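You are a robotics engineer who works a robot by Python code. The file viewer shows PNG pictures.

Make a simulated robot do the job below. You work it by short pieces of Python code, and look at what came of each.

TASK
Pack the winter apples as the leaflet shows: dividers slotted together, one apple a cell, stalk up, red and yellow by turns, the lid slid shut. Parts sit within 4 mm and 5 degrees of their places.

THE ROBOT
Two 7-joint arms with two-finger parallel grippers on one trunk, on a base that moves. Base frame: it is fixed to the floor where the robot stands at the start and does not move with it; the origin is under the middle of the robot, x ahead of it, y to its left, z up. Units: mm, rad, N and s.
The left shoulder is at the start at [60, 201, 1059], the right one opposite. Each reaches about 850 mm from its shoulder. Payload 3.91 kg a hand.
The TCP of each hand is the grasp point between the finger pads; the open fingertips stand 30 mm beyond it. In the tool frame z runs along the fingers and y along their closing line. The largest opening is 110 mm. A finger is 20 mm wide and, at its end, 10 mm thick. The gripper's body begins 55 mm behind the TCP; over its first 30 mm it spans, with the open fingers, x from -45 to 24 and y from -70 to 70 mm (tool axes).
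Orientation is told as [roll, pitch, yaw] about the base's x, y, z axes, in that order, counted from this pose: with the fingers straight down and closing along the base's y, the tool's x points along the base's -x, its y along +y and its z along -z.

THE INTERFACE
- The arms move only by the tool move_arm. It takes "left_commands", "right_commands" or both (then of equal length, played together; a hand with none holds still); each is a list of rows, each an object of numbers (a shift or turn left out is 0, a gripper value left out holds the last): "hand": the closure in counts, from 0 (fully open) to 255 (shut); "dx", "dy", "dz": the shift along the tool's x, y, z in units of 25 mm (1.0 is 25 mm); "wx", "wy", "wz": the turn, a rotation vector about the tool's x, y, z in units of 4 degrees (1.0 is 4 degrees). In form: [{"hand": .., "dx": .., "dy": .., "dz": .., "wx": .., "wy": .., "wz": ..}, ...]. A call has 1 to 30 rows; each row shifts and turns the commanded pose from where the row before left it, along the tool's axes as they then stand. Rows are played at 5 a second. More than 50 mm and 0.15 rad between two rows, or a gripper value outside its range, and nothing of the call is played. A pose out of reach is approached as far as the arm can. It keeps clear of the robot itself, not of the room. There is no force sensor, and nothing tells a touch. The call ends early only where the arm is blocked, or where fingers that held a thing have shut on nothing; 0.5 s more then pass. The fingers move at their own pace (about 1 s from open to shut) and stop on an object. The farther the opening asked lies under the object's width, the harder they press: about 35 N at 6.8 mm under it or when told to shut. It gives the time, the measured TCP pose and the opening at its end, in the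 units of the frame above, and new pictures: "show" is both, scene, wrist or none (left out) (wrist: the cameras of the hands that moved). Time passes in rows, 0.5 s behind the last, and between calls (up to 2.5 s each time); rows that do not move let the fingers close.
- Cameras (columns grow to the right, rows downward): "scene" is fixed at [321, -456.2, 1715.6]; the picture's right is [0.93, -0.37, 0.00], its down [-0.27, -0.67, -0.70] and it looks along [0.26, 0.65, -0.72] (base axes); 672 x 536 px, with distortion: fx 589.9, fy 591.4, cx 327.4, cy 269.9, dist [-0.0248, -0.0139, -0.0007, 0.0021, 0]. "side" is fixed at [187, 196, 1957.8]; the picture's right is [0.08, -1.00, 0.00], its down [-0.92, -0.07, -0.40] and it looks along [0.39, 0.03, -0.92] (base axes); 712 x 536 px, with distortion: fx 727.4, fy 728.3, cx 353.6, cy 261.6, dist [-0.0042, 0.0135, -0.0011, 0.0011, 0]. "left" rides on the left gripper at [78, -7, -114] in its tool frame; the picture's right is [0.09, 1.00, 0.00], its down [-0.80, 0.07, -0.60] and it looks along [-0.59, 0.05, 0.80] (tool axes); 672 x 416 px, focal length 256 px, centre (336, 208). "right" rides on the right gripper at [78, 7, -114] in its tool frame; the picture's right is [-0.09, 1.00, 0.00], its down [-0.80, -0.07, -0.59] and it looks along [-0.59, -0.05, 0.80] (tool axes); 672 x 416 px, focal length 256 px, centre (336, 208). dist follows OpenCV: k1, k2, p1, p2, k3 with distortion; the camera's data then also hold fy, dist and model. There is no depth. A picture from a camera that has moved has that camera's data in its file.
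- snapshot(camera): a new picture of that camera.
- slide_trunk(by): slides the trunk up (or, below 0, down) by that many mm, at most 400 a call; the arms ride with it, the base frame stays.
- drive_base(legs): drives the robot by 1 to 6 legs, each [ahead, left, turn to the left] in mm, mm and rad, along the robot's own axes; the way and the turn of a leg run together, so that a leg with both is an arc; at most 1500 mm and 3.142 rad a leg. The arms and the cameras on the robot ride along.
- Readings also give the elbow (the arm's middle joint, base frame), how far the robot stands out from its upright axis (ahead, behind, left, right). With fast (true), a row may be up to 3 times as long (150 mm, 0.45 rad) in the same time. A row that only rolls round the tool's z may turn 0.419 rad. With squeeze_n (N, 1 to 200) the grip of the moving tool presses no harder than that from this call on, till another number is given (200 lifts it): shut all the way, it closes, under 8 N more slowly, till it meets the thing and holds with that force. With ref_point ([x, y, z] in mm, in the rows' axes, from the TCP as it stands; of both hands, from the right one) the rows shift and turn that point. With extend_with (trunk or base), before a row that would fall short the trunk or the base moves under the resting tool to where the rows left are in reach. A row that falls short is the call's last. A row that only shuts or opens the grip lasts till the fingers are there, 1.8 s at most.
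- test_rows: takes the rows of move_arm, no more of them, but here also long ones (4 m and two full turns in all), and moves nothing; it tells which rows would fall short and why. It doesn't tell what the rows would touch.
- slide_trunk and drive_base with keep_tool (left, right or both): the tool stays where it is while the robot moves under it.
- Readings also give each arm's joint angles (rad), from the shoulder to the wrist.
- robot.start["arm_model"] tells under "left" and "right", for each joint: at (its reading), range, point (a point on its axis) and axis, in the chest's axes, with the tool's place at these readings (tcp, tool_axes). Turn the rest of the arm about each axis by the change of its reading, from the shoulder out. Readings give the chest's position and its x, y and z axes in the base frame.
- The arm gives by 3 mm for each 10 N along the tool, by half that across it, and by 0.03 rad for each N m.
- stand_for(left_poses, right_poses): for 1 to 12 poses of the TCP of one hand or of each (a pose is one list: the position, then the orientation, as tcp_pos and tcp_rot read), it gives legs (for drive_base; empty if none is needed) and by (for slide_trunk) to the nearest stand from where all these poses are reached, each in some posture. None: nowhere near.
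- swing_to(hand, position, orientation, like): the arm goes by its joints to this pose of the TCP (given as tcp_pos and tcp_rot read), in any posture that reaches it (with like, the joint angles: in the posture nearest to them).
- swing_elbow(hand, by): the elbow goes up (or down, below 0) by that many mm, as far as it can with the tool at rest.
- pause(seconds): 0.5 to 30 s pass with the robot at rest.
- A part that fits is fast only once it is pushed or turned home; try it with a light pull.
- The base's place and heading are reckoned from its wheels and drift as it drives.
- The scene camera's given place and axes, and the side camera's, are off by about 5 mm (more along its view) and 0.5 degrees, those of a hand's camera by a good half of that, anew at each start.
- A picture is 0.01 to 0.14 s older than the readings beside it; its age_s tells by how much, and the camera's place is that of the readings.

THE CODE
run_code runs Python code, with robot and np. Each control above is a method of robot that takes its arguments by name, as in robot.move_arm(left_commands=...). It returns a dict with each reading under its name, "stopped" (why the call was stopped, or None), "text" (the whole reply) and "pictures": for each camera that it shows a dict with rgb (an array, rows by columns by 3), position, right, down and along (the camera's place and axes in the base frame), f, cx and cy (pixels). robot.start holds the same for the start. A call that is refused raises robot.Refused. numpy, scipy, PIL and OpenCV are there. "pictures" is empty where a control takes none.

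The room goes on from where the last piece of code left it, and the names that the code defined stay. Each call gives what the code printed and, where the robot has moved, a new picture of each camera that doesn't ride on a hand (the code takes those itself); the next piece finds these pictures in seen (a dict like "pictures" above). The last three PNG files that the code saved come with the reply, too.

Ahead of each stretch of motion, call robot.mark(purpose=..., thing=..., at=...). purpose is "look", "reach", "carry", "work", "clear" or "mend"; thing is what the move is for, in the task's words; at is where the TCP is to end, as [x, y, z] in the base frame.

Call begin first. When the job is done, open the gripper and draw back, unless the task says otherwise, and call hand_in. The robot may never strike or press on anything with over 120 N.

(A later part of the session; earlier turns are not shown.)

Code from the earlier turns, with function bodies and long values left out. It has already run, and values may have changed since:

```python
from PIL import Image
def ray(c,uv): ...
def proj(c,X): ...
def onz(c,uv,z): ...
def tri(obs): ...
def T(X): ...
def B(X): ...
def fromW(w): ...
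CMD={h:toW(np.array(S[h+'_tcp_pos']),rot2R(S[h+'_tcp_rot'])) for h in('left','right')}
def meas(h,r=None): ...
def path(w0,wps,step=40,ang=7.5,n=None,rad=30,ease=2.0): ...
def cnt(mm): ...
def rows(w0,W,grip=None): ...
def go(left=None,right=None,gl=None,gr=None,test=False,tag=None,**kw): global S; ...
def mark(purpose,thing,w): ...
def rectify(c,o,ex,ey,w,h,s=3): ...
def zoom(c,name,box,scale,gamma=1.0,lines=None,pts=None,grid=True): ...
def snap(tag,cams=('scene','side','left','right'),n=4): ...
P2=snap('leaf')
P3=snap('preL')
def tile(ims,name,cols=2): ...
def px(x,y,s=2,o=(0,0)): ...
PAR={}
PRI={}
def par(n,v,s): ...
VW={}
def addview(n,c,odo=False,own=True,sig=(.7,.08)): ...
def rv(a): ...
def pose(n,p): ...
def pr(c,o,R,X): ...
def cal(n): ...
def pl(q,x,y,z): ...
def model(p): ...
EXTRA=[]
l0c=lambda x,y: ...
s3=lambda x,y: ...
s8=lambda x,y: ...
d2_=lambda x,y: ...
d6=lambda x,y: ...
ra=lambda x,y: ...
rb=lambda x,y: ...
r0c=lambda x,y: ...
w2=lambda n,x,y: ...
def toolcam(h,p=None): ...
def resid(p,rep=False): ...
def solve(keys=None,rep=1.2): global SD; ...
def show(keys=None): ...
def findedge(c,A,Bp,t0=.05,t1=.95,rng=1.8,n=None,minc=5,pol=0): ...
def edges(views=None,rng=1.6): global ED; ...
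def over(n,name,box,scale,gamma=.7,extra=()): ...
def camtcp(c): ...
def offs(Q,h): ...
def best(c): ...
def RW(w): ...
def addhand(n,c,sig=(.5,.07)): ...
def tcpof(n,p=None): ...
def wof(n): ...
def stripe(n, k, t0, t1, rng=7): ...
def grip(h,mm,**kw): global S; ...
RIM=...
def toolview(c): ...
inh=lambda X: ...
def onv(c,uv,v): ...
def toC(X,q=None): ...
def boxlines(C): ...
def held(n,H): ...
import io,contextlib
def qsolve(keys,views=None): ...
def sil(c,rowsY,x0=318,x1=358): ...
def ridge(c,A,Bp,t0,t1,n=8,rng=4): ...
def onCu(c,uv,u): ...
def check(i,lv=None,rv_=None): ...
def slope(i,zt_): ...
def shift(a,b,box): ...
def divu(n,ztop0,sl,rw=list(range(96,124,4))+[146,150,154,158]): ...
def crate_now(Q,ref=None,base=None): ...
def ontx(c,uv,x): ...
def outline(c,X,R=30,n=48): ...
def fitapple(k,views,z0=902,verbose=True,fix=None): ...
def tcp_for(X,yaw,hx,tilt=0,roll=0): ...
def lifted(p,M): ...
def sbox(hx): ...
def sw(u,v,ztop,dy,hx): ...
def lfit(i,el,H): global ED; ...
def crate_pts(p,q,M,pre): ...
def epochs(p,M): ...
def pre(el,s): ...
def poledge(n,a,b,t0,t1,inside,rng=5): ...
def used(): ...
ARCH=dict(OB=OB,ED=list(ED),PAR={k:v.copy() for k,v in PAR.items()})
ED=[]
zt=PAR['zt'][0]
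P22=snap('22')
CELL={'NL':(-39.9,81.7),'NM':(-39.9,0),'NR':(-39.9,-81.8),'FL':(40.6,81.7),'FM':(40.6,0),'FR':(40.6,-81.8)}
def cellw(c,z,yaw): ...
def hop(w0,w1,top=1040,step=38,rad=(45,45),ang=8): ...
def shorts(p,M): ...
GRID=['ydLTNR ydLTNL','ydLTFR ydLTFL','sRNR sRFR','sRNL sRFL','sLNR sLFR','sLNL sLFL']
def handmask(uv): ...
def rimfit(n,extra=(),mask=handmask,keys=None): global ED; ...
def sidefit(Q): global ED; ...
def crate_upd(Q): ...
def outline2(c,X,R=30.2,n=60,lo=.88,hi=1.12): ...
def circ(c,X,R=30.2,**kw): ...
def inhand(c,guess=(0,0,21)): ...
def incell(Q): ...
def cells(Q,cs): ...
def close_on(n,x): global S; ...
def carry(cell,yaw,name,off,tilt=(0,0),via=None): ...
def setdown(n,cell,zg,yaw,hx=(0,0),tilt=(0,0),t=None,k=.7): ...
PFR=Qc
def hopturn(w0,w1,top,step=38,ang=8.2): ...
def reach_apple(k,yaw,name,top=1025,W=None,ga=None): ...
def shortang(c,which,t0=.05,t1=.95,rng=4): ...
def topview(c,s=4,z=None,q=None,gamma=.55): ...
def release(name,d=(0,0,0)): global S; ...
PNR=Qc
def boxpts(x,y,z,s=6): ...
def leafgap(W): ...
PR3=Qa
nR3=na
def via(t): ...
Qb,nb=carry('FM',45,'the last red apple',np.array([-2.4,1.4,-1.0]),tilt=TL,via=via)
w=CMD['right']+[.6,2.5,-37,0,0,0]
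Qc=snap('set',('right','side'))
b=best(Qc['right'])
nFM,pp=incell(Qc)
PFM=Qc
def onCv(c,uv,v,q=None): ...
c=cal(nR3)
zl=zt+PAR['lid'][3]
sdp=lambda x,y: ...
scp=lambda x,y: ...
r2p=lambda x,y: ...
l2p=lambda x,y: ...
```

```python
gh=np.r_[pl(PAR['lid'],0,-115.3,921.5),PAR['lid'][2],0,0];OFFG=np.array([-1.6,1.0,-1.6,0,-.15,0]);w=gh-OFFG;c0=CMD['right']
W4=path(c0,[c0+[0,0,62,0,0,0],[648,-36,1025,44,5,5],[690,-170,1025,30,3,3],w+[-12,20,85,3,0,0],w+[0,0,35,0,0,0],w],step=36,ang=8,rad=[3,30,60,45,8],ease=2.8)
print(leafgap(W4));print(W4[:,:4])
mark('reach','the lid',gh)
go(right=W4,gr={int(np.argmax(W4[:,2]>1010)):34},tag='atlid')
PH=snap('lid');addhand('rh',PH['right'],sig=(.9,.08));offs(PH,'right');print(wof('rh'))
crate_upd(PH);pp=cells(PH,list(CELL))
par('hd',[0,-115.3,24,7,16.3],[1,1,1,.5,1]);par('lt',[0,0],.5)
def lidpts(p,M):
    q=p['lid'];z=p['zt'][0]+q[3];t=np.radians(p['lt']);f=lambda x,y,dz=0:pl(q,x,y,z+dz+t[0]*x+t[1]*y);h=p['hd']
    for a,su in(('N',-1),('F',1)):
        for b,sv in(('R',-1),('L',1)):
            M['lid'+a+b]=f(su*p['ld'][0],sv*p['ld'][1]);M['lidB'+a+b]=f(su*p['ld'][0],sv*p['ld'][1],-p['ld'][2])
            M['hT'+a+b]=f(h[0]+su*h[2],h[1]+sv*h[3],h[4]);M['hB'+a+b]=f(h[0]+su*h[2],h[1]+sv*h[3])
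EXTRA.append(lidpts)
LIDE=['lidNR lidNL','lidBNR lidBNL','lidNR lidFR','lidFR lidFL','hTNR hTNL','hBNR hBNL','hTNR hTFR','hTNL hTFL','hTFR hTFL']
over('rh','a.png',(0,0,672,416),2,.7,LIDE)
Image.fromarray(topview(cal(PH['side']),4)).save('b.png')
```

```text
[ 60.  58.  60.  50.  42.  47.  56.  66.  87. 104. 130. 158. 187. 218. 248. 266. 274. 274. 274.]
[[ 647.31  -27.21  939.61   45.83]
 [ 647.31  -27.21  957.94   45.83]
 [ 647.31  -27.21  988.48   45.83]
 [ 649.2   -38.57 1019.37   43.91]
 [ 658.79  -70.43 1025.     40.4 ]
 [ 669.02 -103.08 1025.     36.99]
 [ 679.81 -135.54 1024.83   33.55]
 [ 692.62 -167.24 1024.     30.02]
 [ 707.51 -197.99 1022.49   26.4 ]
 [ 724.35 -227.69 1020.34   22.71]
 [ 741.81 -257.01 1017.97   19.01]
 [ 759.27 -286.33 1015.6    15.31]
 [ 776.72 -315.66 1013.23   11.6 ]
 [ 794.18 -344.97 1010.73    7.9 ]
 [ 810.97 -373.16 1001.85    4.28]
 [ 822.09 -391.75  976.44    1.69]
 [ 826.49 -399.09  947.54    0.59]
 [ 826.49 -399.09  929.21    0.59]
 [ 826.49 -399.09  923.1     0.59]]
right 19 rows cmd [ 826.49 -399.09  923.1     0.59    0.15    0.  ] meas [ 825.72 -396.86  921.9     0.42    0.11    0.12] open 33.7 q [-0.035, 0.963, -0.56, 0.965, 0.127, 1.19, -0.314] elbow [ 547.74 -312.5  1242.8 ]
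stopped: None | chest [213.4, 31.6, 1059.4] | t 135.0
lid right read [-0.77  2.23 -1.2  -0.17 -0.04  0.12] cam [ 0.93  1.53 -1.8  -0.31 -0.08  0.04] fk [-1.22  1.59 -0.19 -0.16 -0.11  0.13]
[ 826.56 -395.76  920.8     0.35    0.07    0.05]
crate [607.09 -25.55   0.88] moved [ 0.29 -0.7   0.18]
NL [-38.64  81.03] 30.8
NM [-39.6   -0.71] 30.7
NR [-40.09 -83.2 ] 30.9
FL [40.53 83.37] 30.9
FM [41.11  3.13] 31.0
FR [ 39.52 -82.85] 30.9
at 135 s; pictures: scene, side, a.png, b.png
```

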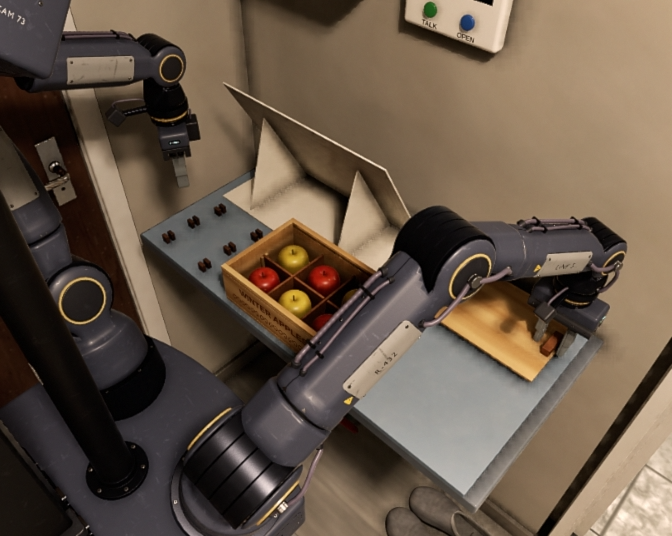

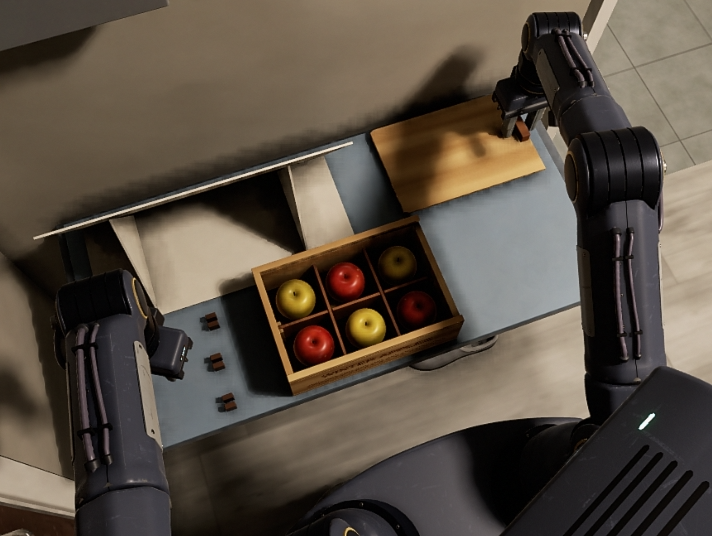

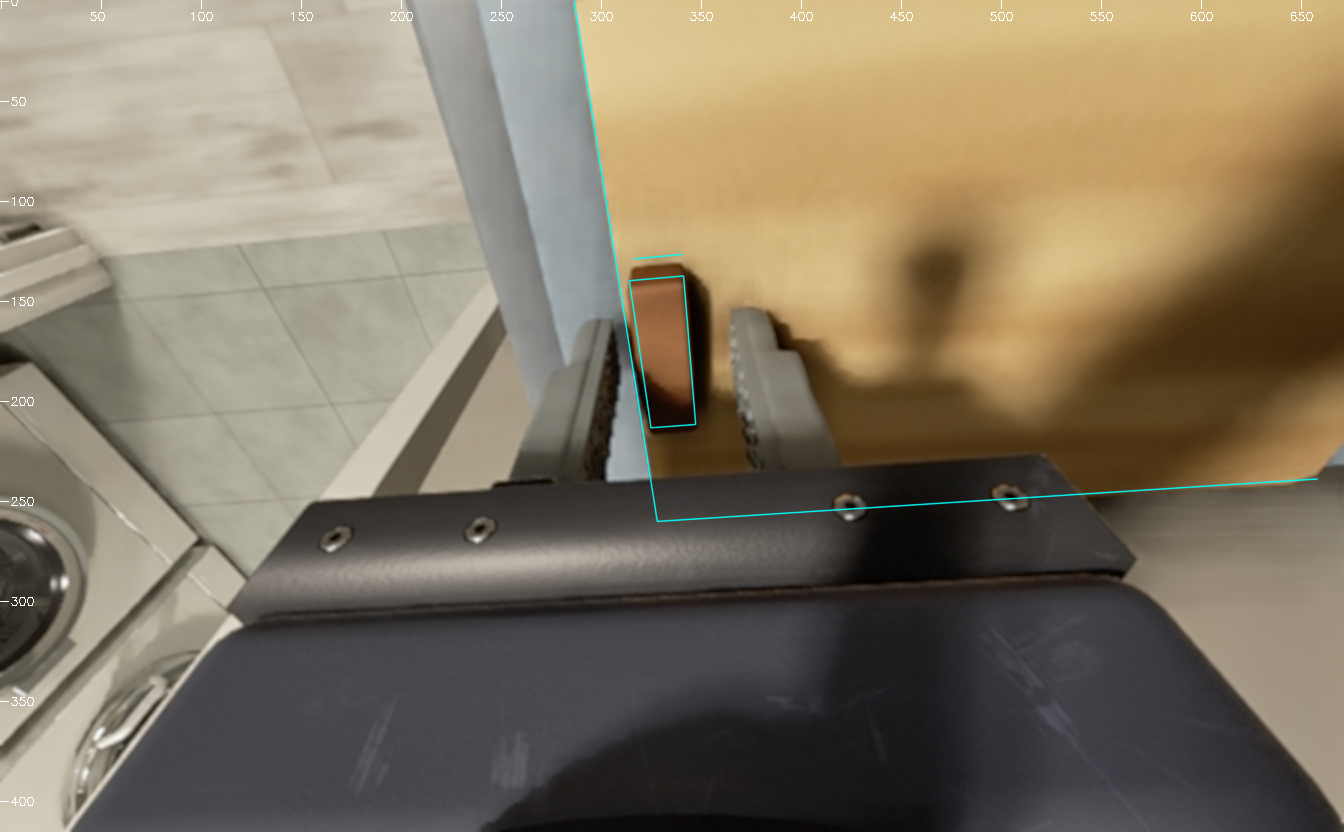

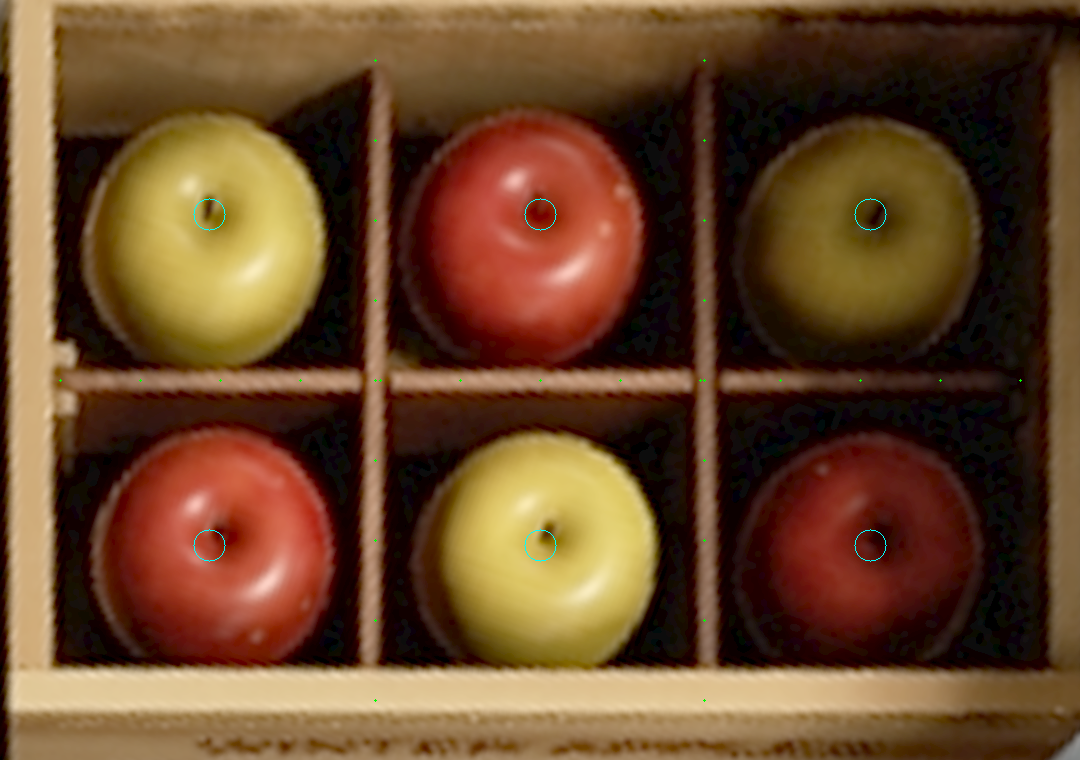

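```python
def edgefit(n,specs,keys,rngs=(6,2.5,1.5),clear=True):
    global ED
    for g in rngs:
        M=model(PAR);c=cal(n);ED=[] if clear else [e for e in ED if e[0]!=n]
        for a,b,t0,t1,ins in specs:
            A,Bp=M[a],M[b];m=A+(t0+t1)/2*(Bp-A);r_,nn=findedge(c,A,Bp,t0,t1,rng=g)
            if ins is not None: r_,nn=findedge(c,A,Bp,t0,t1,rng=g,pol=np.sign((proj(c,B(m+ins))[0]-proj(c,B(m))[0])@nn))
            if len(r_)<3: print('no edge',a,b);continue
            k=np.polyfit(r_[:,0],r_[:,4],1);er=np.abs(np.polyval(k,r_[:,0])-r_[:,4]);r_=r_[er<=max(.4,2*np.median(er))]
            ED.append((n,a,b,r_[:,0],r_[:,1:3],nn,np.sqrt(min(1,3/len(r_)))/.25))
        with contextlib.redirect_stdout(io.StringIO()): solve(keys,rep=9)
    report([n])
def report(ns):
    M=model(PAR)
    for e in ED:
        if e[0] in ns:
            r_=(pr(VW[e[0]]['c'],*pose(e[0],PAR),M[e[1]]+e[3][:,None]*(M[e[2]]-M[e[1]]))-e[4])@e[5];print('  ',e[:3],len(r_),r_.mean().round(2),r_.std().round(2))
SP=[('lidNR','lidFR',.03,.33,None),('lidFR','lidFL',.7,.95,None),('hBNR','hBNL',.15,.85,[-2,0,0]),('hTNR','hTNL',.15,.85,[2,0,0]),('hTFR','hTFL',.15,.85,[2,0,0]),('hTNL','hTFL',.1,.6,[0,-2,0]),('hTNR','hTFR',.05,.4,[0,-2,0]),('lidNL','lidFL',.86,.94,None)]
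edgefit('rh',SP,['e_rh','hd']);print(PAR['e_rh'],PAR['hd'],wof('rh'))
M=model(PAR);o,Q_=tcpof('rh');print('handle base in hand',((M['hBNR']+M['hBFL'])/2-o)@Q_)
tile([zoom(PH['right'],None,(270,115,410,245),6,.6),over('rh',None,(270,115,410,245),6,.6,LIDE)],'a.png')
over('rh','b.png',(540,190,672,270),8,.6,LIDE+['lidNL lidFL']);
```

```text
no edge lidNL lidFL
no edge lidNL lidFL
no edge hTNR hTFR
no edge lidNL lidFL
   ('rh', 'lidNR', 'lidFR') 23 -0.0 0.12
   ('rh', 'lidFR', 'lidFL') 17 0.02 0.17
   ('rh', 'hBNR', 'hBNL') 3 -0.09 0.12
   ('rh', 'hTNR', 'hTNL') 4 0.07 0.04
   ('rh', 'hTFR', 'hTFL') 3 -0.02 0.21
   ('rh', 'hTNL', 'hTFL') 7 -0.0 0.16
[-0.98  0.04 -0.22  0.01  0.03  0.01] [   1.83 -115.23   24.72    7.02   14.84] [ 825.52 -395.7   920.54    0.35    0.05    0.05]
handle base in hand [-1.16 -2.34 32.56]
at 135 s; pictures: a.png, b.png
```

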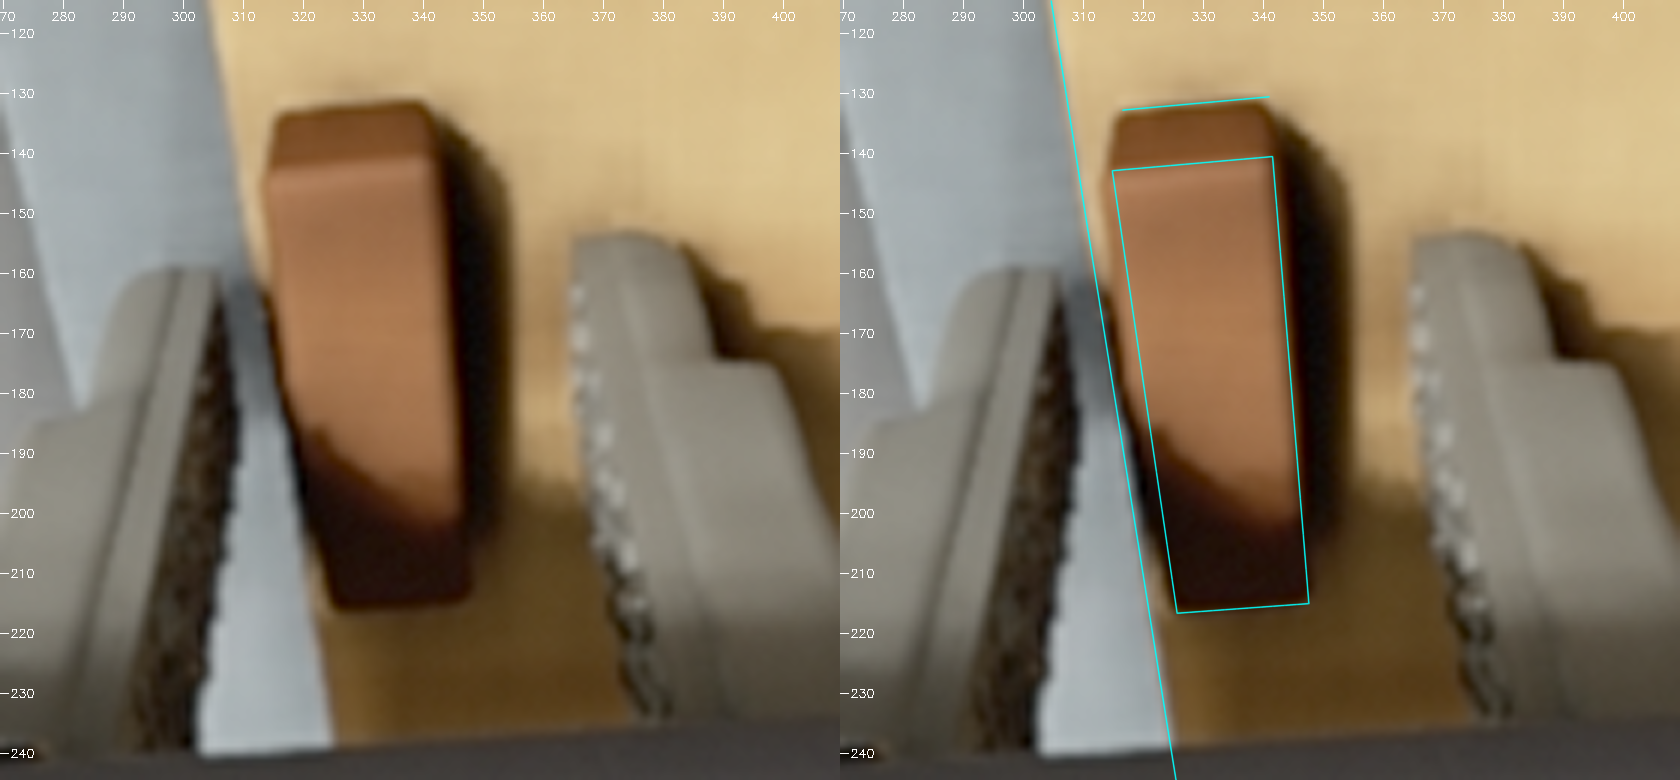

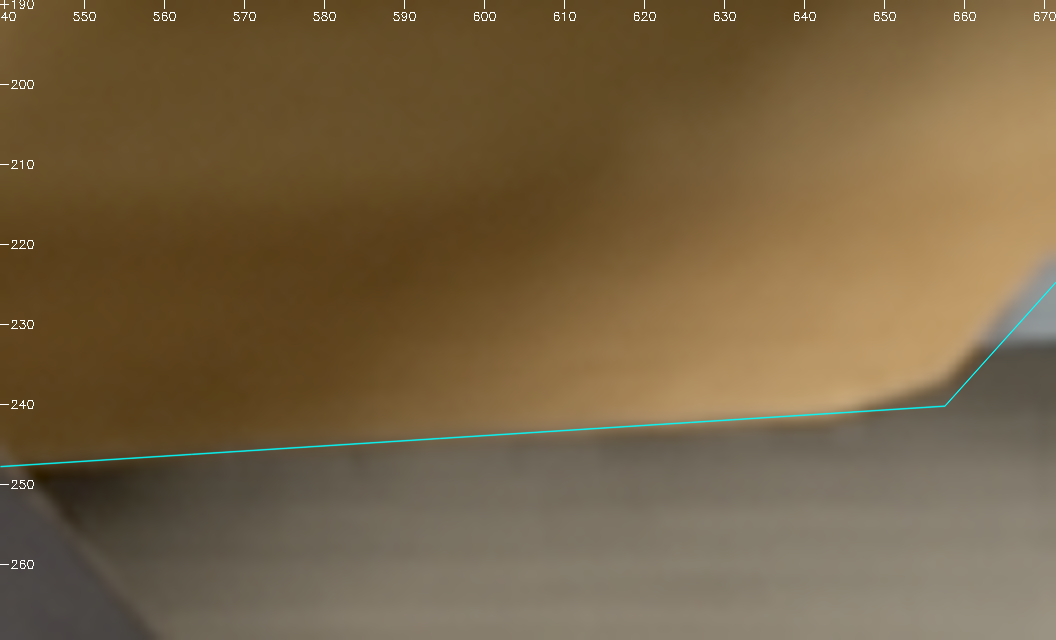

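```python
par('hd',[0,-115.3,24,7,16.],[.05,.5,.5,.3,.5]);par('lt',[0,0],.4)
for n in('rh',nR3): PRI['e_'+n]=(np.zeros(6),np.array([1.5,1.5,1.5,.08,.08,.08]))
OB={};ED=[e for e in ARCH['ED'] if e[1][:3]=='lid' and e[0] in('sd0','sc2','r2','l2','l1','r5','r14')]
for nm,o in{'hTNL':[('sd0',sdp(358,1122)),('sc0',scp(1036,1022)),('r2',r2p(1068,268)),('l2',l2p(440,503))],'hTNR':[('sd0',sdp(441,1096)),('sc0',scp(1122,1070)),('r2',r2p(972,272))],'hTFL':[('sd0',sdp(230,870)),('sc0',scp(1190,832))],'hTFR':[('sd0',sdp(308,843)),('sc0',scp(1274,880))]}.items():
    OB[nm]=[(n,q[1]) for n,q in o]
keys=['lid','ld','lt','hd','e_rh','e_'+nR3]
SP[-1]=('lidNL','lidFL',.88,.95,None);SP.pop(6)
edgefit(nR3,[('lidNL','lidFL',.15,.85,[0,-2,0]),('lidNR','lidNL',.8,.96,None),('lidFR','lidFL',.8,.96,[-2,0,0]),('ycTFR','ycTFL',.01,.2,[-2,0,0]),('ycBFR','ycTFR',.1,.8,[-2,0,0]),('ycBFR','ycBNR',.05,.5,None)],['e_'+nR3],clear=False)
edgefit('rh',SP,keys,clear=False);report(['sd0','sc2','r2','l2','l1','r5','r14',nR3]);show(keys)
M=model(PAR);o,Q_=tcpof('rh');print('handle base in hand',((M['hBNR']+M['hBFL'])/2-o)@Q_,wof('rh'))
tile([over('rh',None,(270,115,410,245),4,.6,LIDE),over('rh',None,(540,190,672,270),6,.6,LIDE+['lidNL lidFL'])],'a.png')
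```

```text
('r50', 'lidNL', 'lidFL') 30 0.19 0.25
   ('r50', 'lidNR', 'lidNL') 14 -0.97 0.08
   ('r50', 'lidFR', 'lidFL') 22 0.21 0.07
   ('r50', 'ycTFR', 'ycTFL') 23 0.08 0.34
   ('r50', 'ycBFR', 'ycTFR') 19 0.76 0.09
   ('r50', 'ycBFR', 'ycBNR') 6 -1.96 0.08
no edge lidNL lidFL
no edge lidNL lidFL
no edge lidNL lidFL
   ('rh', 'lidNR', 'lidFR') 22 -0.05 0.12
   ('rh', 'lidFR', 'lidFL') 16 0.08 0.2
   ('rh', 'hBNR', 'hBNL') 3 -0.4 0.0
   ('rh', 'hTNR', 'hTNL') 3 0.37 0.05
   ('rh', 'hTFR', 'hTFL') 3 -0.1 0.14
   ('rh', 'hTNL', 'hTFL') 7 0.05 0.16
   ('l1', 'lidFR', 'lidFL') 16 0.1 0.12
   ('r2', 'lidNR', 'lidNL') 12 0.11 0.06
   ('r2', 'lidNR', 'lidNL') 10 0.04 0.07
   ('r2', 'lidNL', 'lidFL') 12 0.01 0.07
   ('l2', 'lidNR', 'lidNL') 24 0.51 0.18
   ('l2', 'lidFR', 'lidFL') 22 -0.07 0.12
   ('l2', 'lidNL', 'lidFL') 18 -0.16 0.3
   ('sd0', 'lidNR', 'lidNL') 26 0.0 0.07
   ('sd0', 'lidFR', 'lidFL') 25 0.14 0.06
   ('sd0', 'lidNL', 'lidFL') 15 -0.14 0.1
   ('sd0', 'lidNR', 'lidFR') 4 -0.07 0.08
   ('sd0', 'lidNR', 'lidFR') 3 0.19 0.05
   ('sc2', 'lidNR', 'lidNL') 26 -0.0 0.07
   ('sc2', 'lidFR', 'lidFL') 24 0.05 0.06
   ('sc2', 'lidNL', 'lidFL') 11 0.06 0.04
   ('r5', 'lidNR', 'lidNL') 3 0.12 0.0
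   ('r5', 'lidNL', 'lidFL') 15 -0.08 0.09
   ('r14', 'lidNL', 'lidFL') 14 0.03 0.07
   ('r14', 'lidNR', 'lidNL') 8 0.02 0.05
   ('r50', 'lidNL', 'lidFL') 30 0.16 0.27
   ('r50', 'lidNR', 'lidNL') 14 -0.29 0.12
   ('r50', 'lidFR', 'lidFL') 22 -0.01 0.06
   ('r50', 'ycTFR', 'ycTFL') 23 -0.15 0.16
   ('r50', 'ycBFR', 'ycTFR') 19 0.7 0.1
   ('r50', 'ycBFR', 'ycBNR') 6 -1.69 0.07
lid [ 823.88 -282.72    0.51   15.38] +- [0.08 0.1  0.04 0.13]
ld [ 84.49 127.35   5.  ] +- [0.07 0.1  1.  ]
lt [ 0.22 -0.17] +- [0.08 0.07]
hd [   0.02 -115.24   24.57    7.11   15.86] +- [0.05 0.2  0.15 0.19 0.24]
e_rh [-2.77  0.14  0.95  0.07  0.03 -0.07] +- [0.41 0.29 0.65 0.07 0.08 0.07]
e_r50 [-0.01 -0.76  1.69 -0.27 -0.05  0.21] +- [0.28 0.18 0.1  0.07 0.07 0.04]
handle base in hand [-1.17 -2.46 33.46] [ 823.72 -395.57  921.7     0.27    0.04    0.12]
at 135 s; pictures: a.png
```

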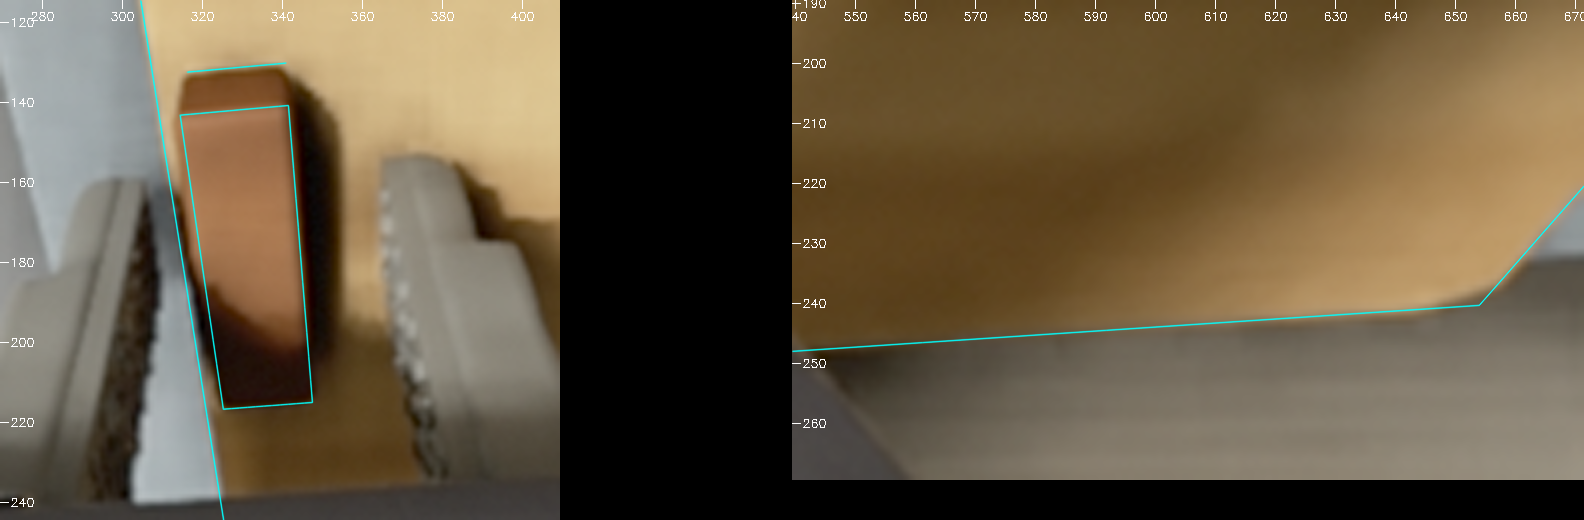

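```python
OB={};ED=[]
w=CMD['right']+[.7,-2.0,-1.8,.2,0,0]
S=robot.move_arm(right_commands=rows(CMD['right'],[w],{0:24})+[{'hand':255}],squeeze_n=200);CMD['right']=w;print(S['right_opening'],meas('right'),S['stopped'])
PG=snap('lidgrip',('right','side'))
mark('carry','the lid',pl(PAR['crate'],0,-378,984))
go(right=np.array([w+[0,0,d,0,0,0] for d in(3,10,20,30,37,40)]),tag='lift')
PL=snap('lidlift');offs(PL,'right')
tile([zoom(c['right'],None,b,s,.6) for c in(PH,PG,PL) for b,s in(((270,115,410,245),3),((540,190,672,270),5))],'a.png')
```

```text
15.4 [ 825.96 -400.25  920.6     0.88   -0.17    0.05] None
right 6 rows cmd [ 827.19 -401.09  961.3     0.79    0.15    0.  ] meas [ 825.91 -401.11  960.6     0.94   -0.11   -0.29] open 15.4 q [-0.047, 0.918, -0.565, 0.92, 0.106, 1.278, -0.318] elbow [ 540.89 -310.42 1258.  ]
stopped: None | chest [213.5, 31.6, 1059.3] | t 138.2
lidlift right read [-1.29 -0.02 -0.7   0.14 -0.26 -0.29] cam [-2.24 -0.07 -0.13  0.08 -0.11 -0.14] fk [-2.16 -1.17  0.08  0.15 -0.18 -0.18]
at 138 s; pictures: scene, side, a.png
```

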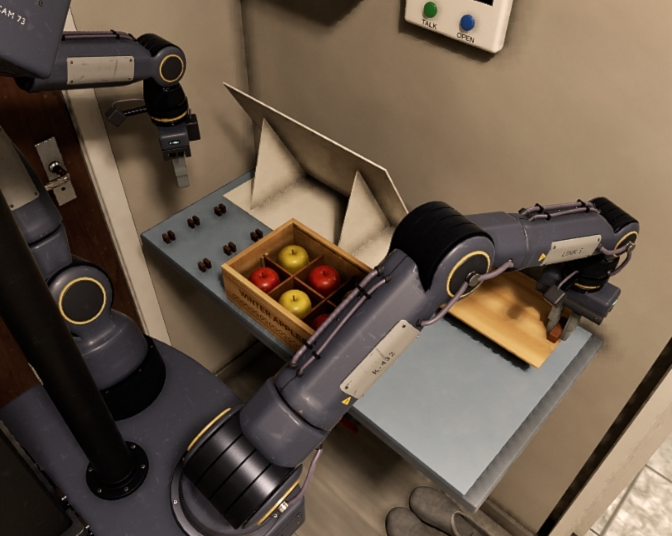

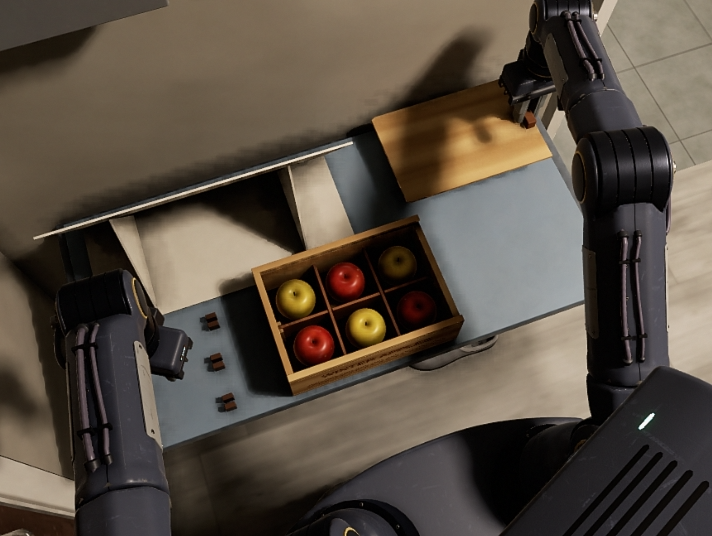

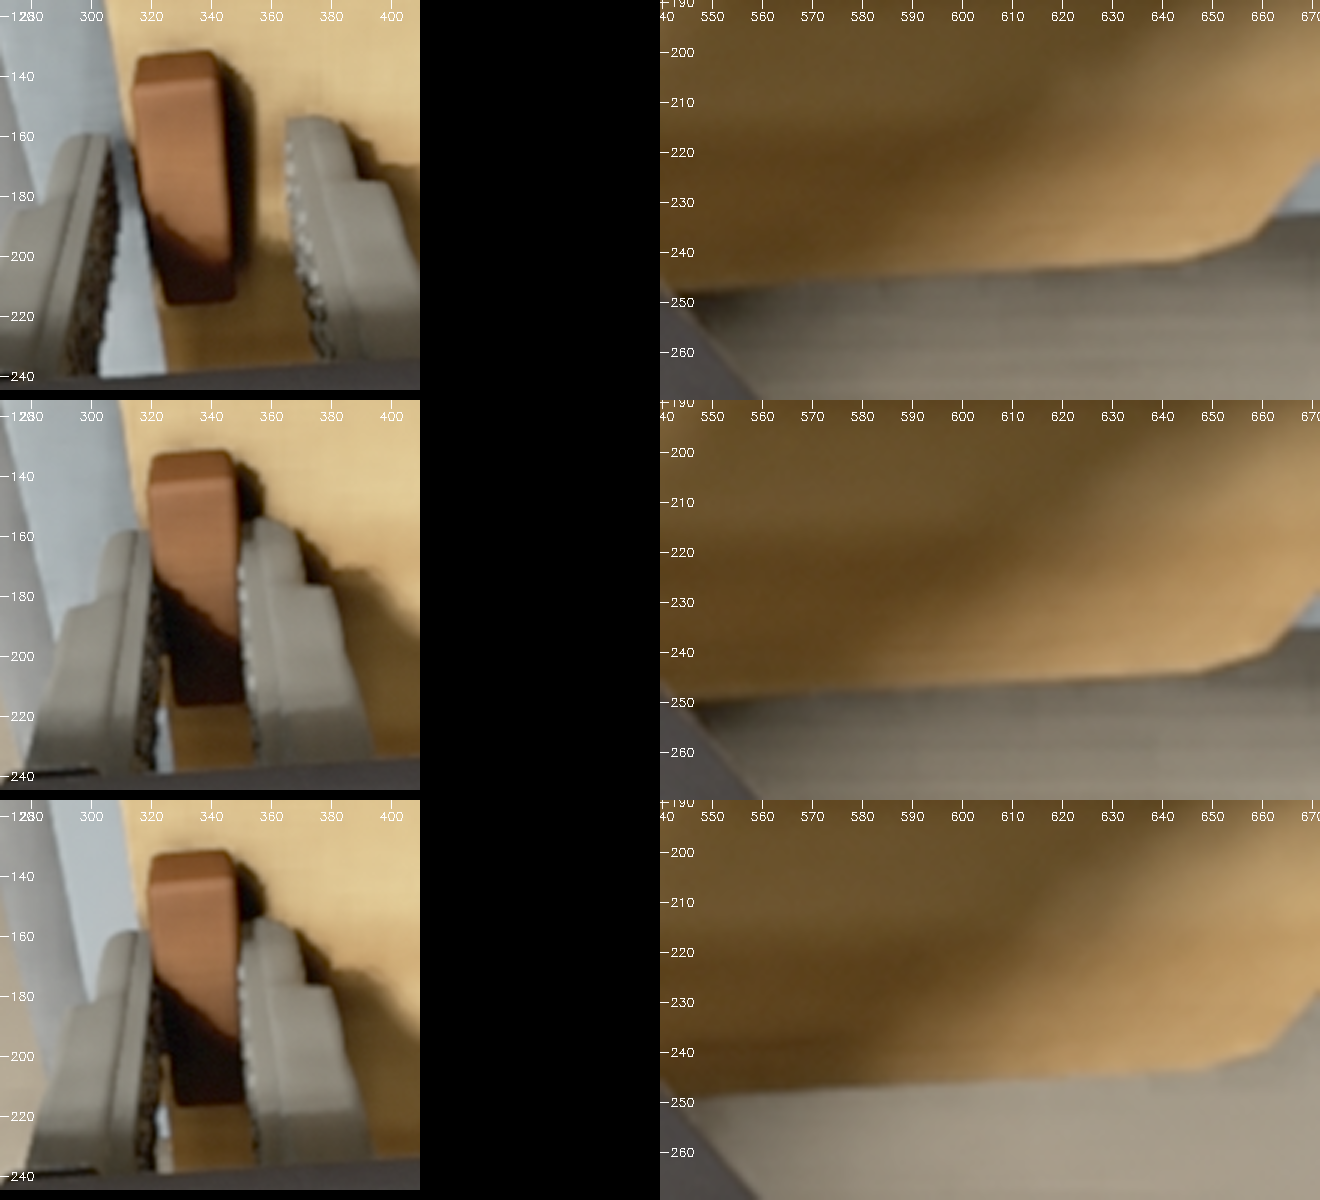

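```python
OFL=np.array([-2.3,1.4,-.8,.05,-.2,-.3])
def lidw(v,z=984.1,u=-.5): return np.r_[pl(PAR['crate'],u,v,z),PAR['crate'][2],0,0]
w=lidw(-381.2)-OFL;c0=CMD['right']
W5=path(c0,[[805,-419,985,w[3],w[4],w[5]],w+[25,-12,0,0,0,0],w],step=26,rad=[15,20],ease=2.5);print(W5[:,:3])
go(right=W5,tag='prelid')
def lidviews(i):
    Q=snap(str(i),n=6);offs(Q,'right');addhand('r%s'%i,Q['right'],sig=(1.2,.1));addhand('l%s'%i,Q['left'],sig=(1.0,.12));addview('sd%s'%i,Q['side']);addview('sc%s'%i,Q['scene']);return Q
P60=lidviews(60);crate_upd(P60)
ww=wof('r60');print(ww,toC(ww[:3]))
LID0=PAR['lid'].copy()
PAR['lid']=np.r_[pl([ww[0],ww[1],ww[3]],.5,115.3,0)[:2],ww[3],ww[2]-31.5-zt];PAR['lt']=np.zeros(2)
ENDE=['lidNR lidNL','lidBNR lidBNL','lidFR lidFL','lidNL lidFL','lidBNL lidBFL','ycEN ycEF','ycEiN ycEiF','ycTFR ycTFL','ycTNR ycTNL','ycINR ycINL','ycTFR ycBFR']
tile([zoom(P60['right'],None,(540,180,672,290),6,.6),over('r60',None,(540,180,672,290),6,.6,ENDE)],'a.png')
zoom(P60['left'],'b.png',(0,0,672,416),2,.6);
```

```text
[[ 824.36 -403.38  964.33]
 [ 815.85 -410.24  973.41]
 [ 797.29 -418.57  984.35]
 [ 773.65 -419.21  984.98]
 [ 749.96 -419.37  984.97]
 [ 726.27 -419.53  984.95]
 [ 702.58 -419.69  984.94]
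 [ 678.89 -419.85  984.92]
 [ 655.2  -419.92  984.91]
 [ 631.91 -416.06  984.9 ]
 [ 618.99 -410.17  984.9 ]
 [ 614.71 -408.12  984.9 ]]
right 12 rows cmd [ 614.71 -408.12  984.9     0.83    0.2     0.3 ] meas [ 611.7  -408.04  984.4     0.88   -0.      0.29] open 15.4 q [-0.309, 0.311, -0.737, 1.834, -0.138, 0.948, -0.311] elbow [ 367.83 -338.28 1371.3 ]
stopped: None | chest [212.2, 31.8, 1058.1] | t 141.0
60 right read [-3.01  0.07 -0.5   0.06 -0.2  -0.01] cam [-2.14 -1.44 -1.22  0.1  -0.27  0.07] fk [-4.2  -0.92 -1.99  0.04 -0.42  0.06]
crate [607.03 -25.59   0.83] moved [ 0.22 -0.74  0.14]
[ 612.02 -407.33  982.42    0.86   -0.1     0.29] [  -0.57 -381.77  982.42]
at 141 s; pictures: scene, side, a.png, b.png
```

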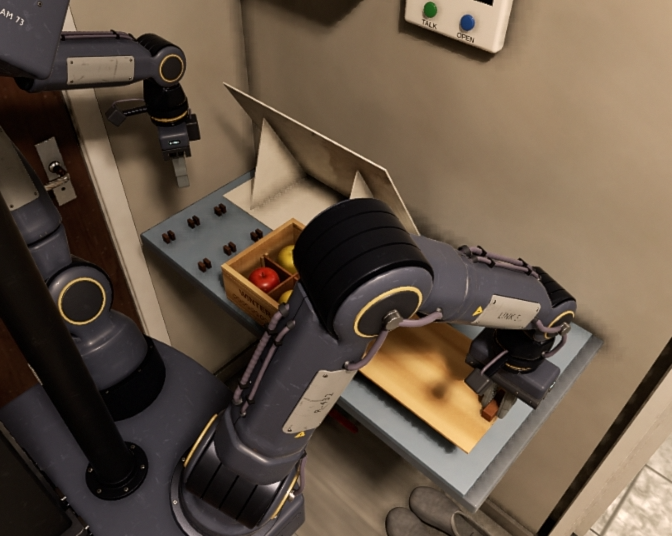

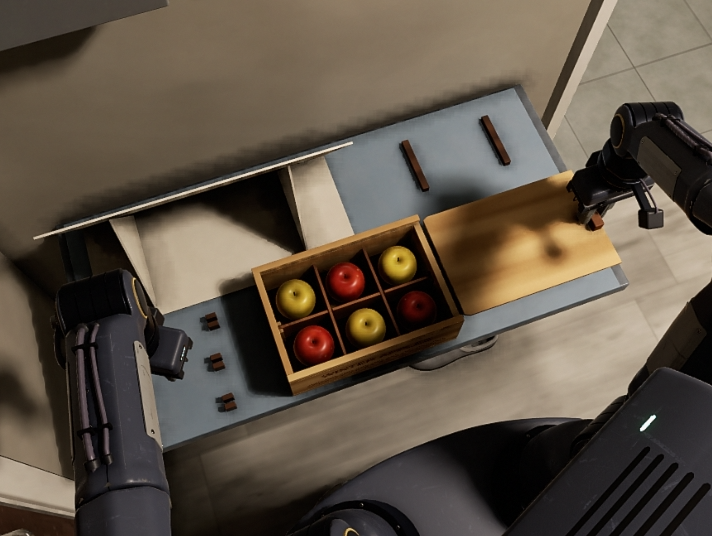

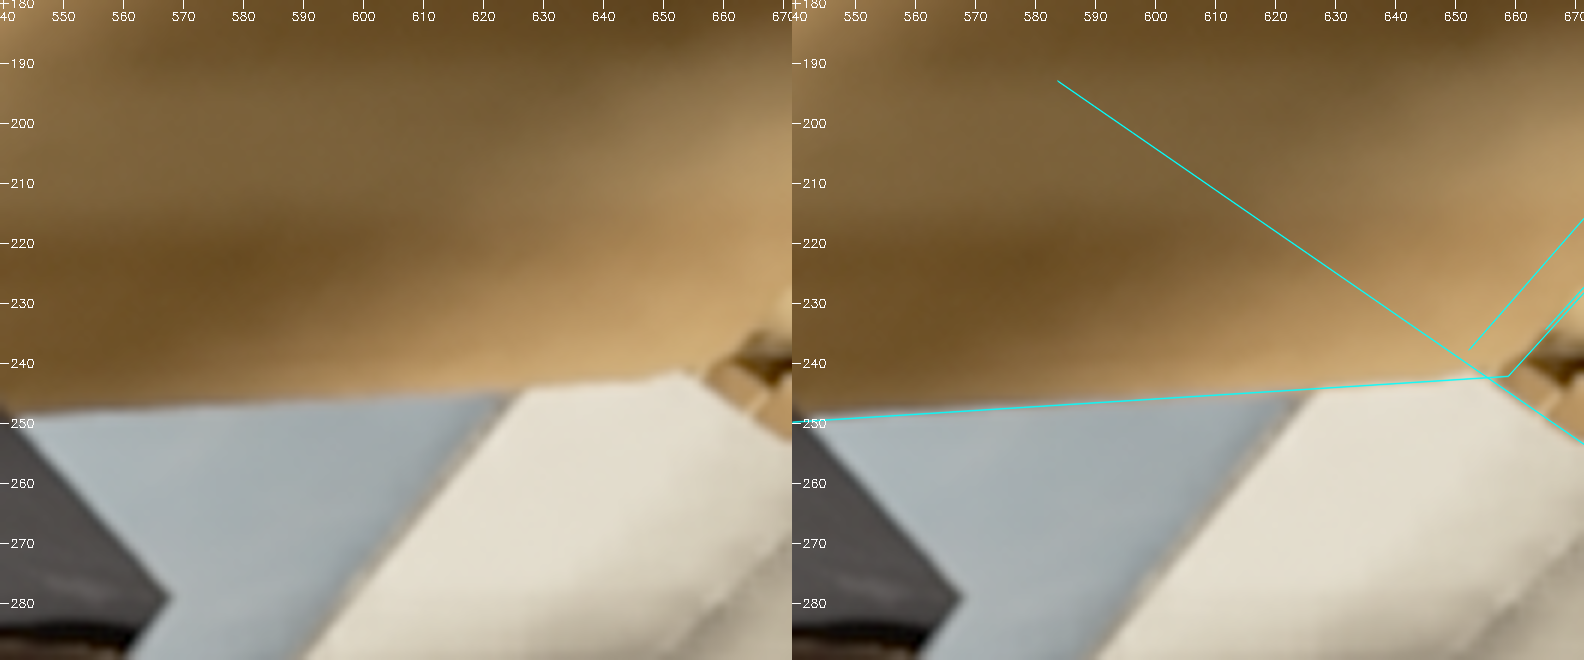

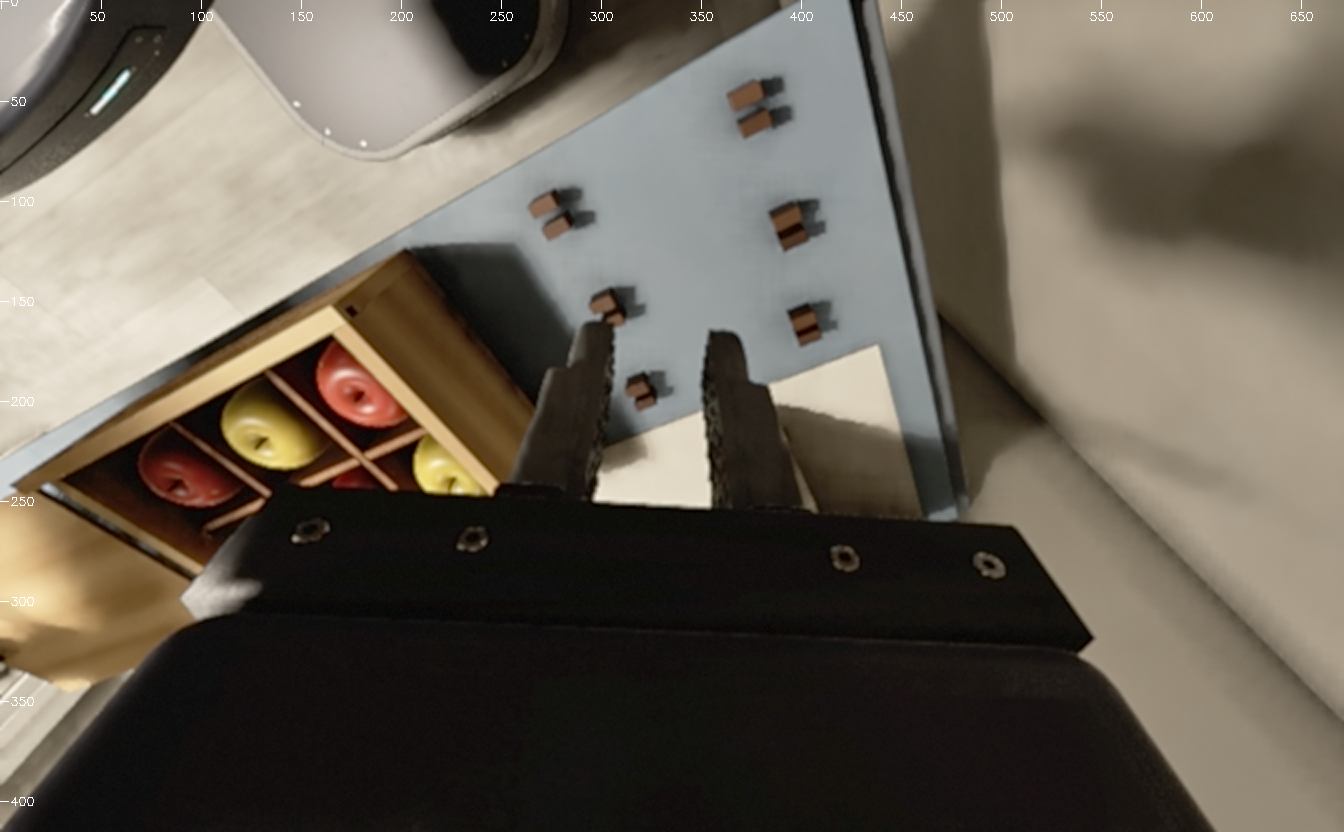

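```python
tile([zoom(P60['left'],None,(0,220,110,300),8,.6),over('l60',None,(0,220,110,300),8,.6,ENDE)],'a.png')
tile([zoom(P60['side'],None,(400,200,490,335),8,.6),over('sd60',None,(400,200,490,335),8,.6,ENDE)],'b.png')
tile([zoom(P60['scene'],None,(350,350,520,460),5,.7),over('sc60',None,(350,350,520,460),5,.7,ENDE+['lidNR lidFR','lidBNR lidBFR'])],'c.png')
```

```text
at 141 s; pictures: a.png, b.png, c.png
```

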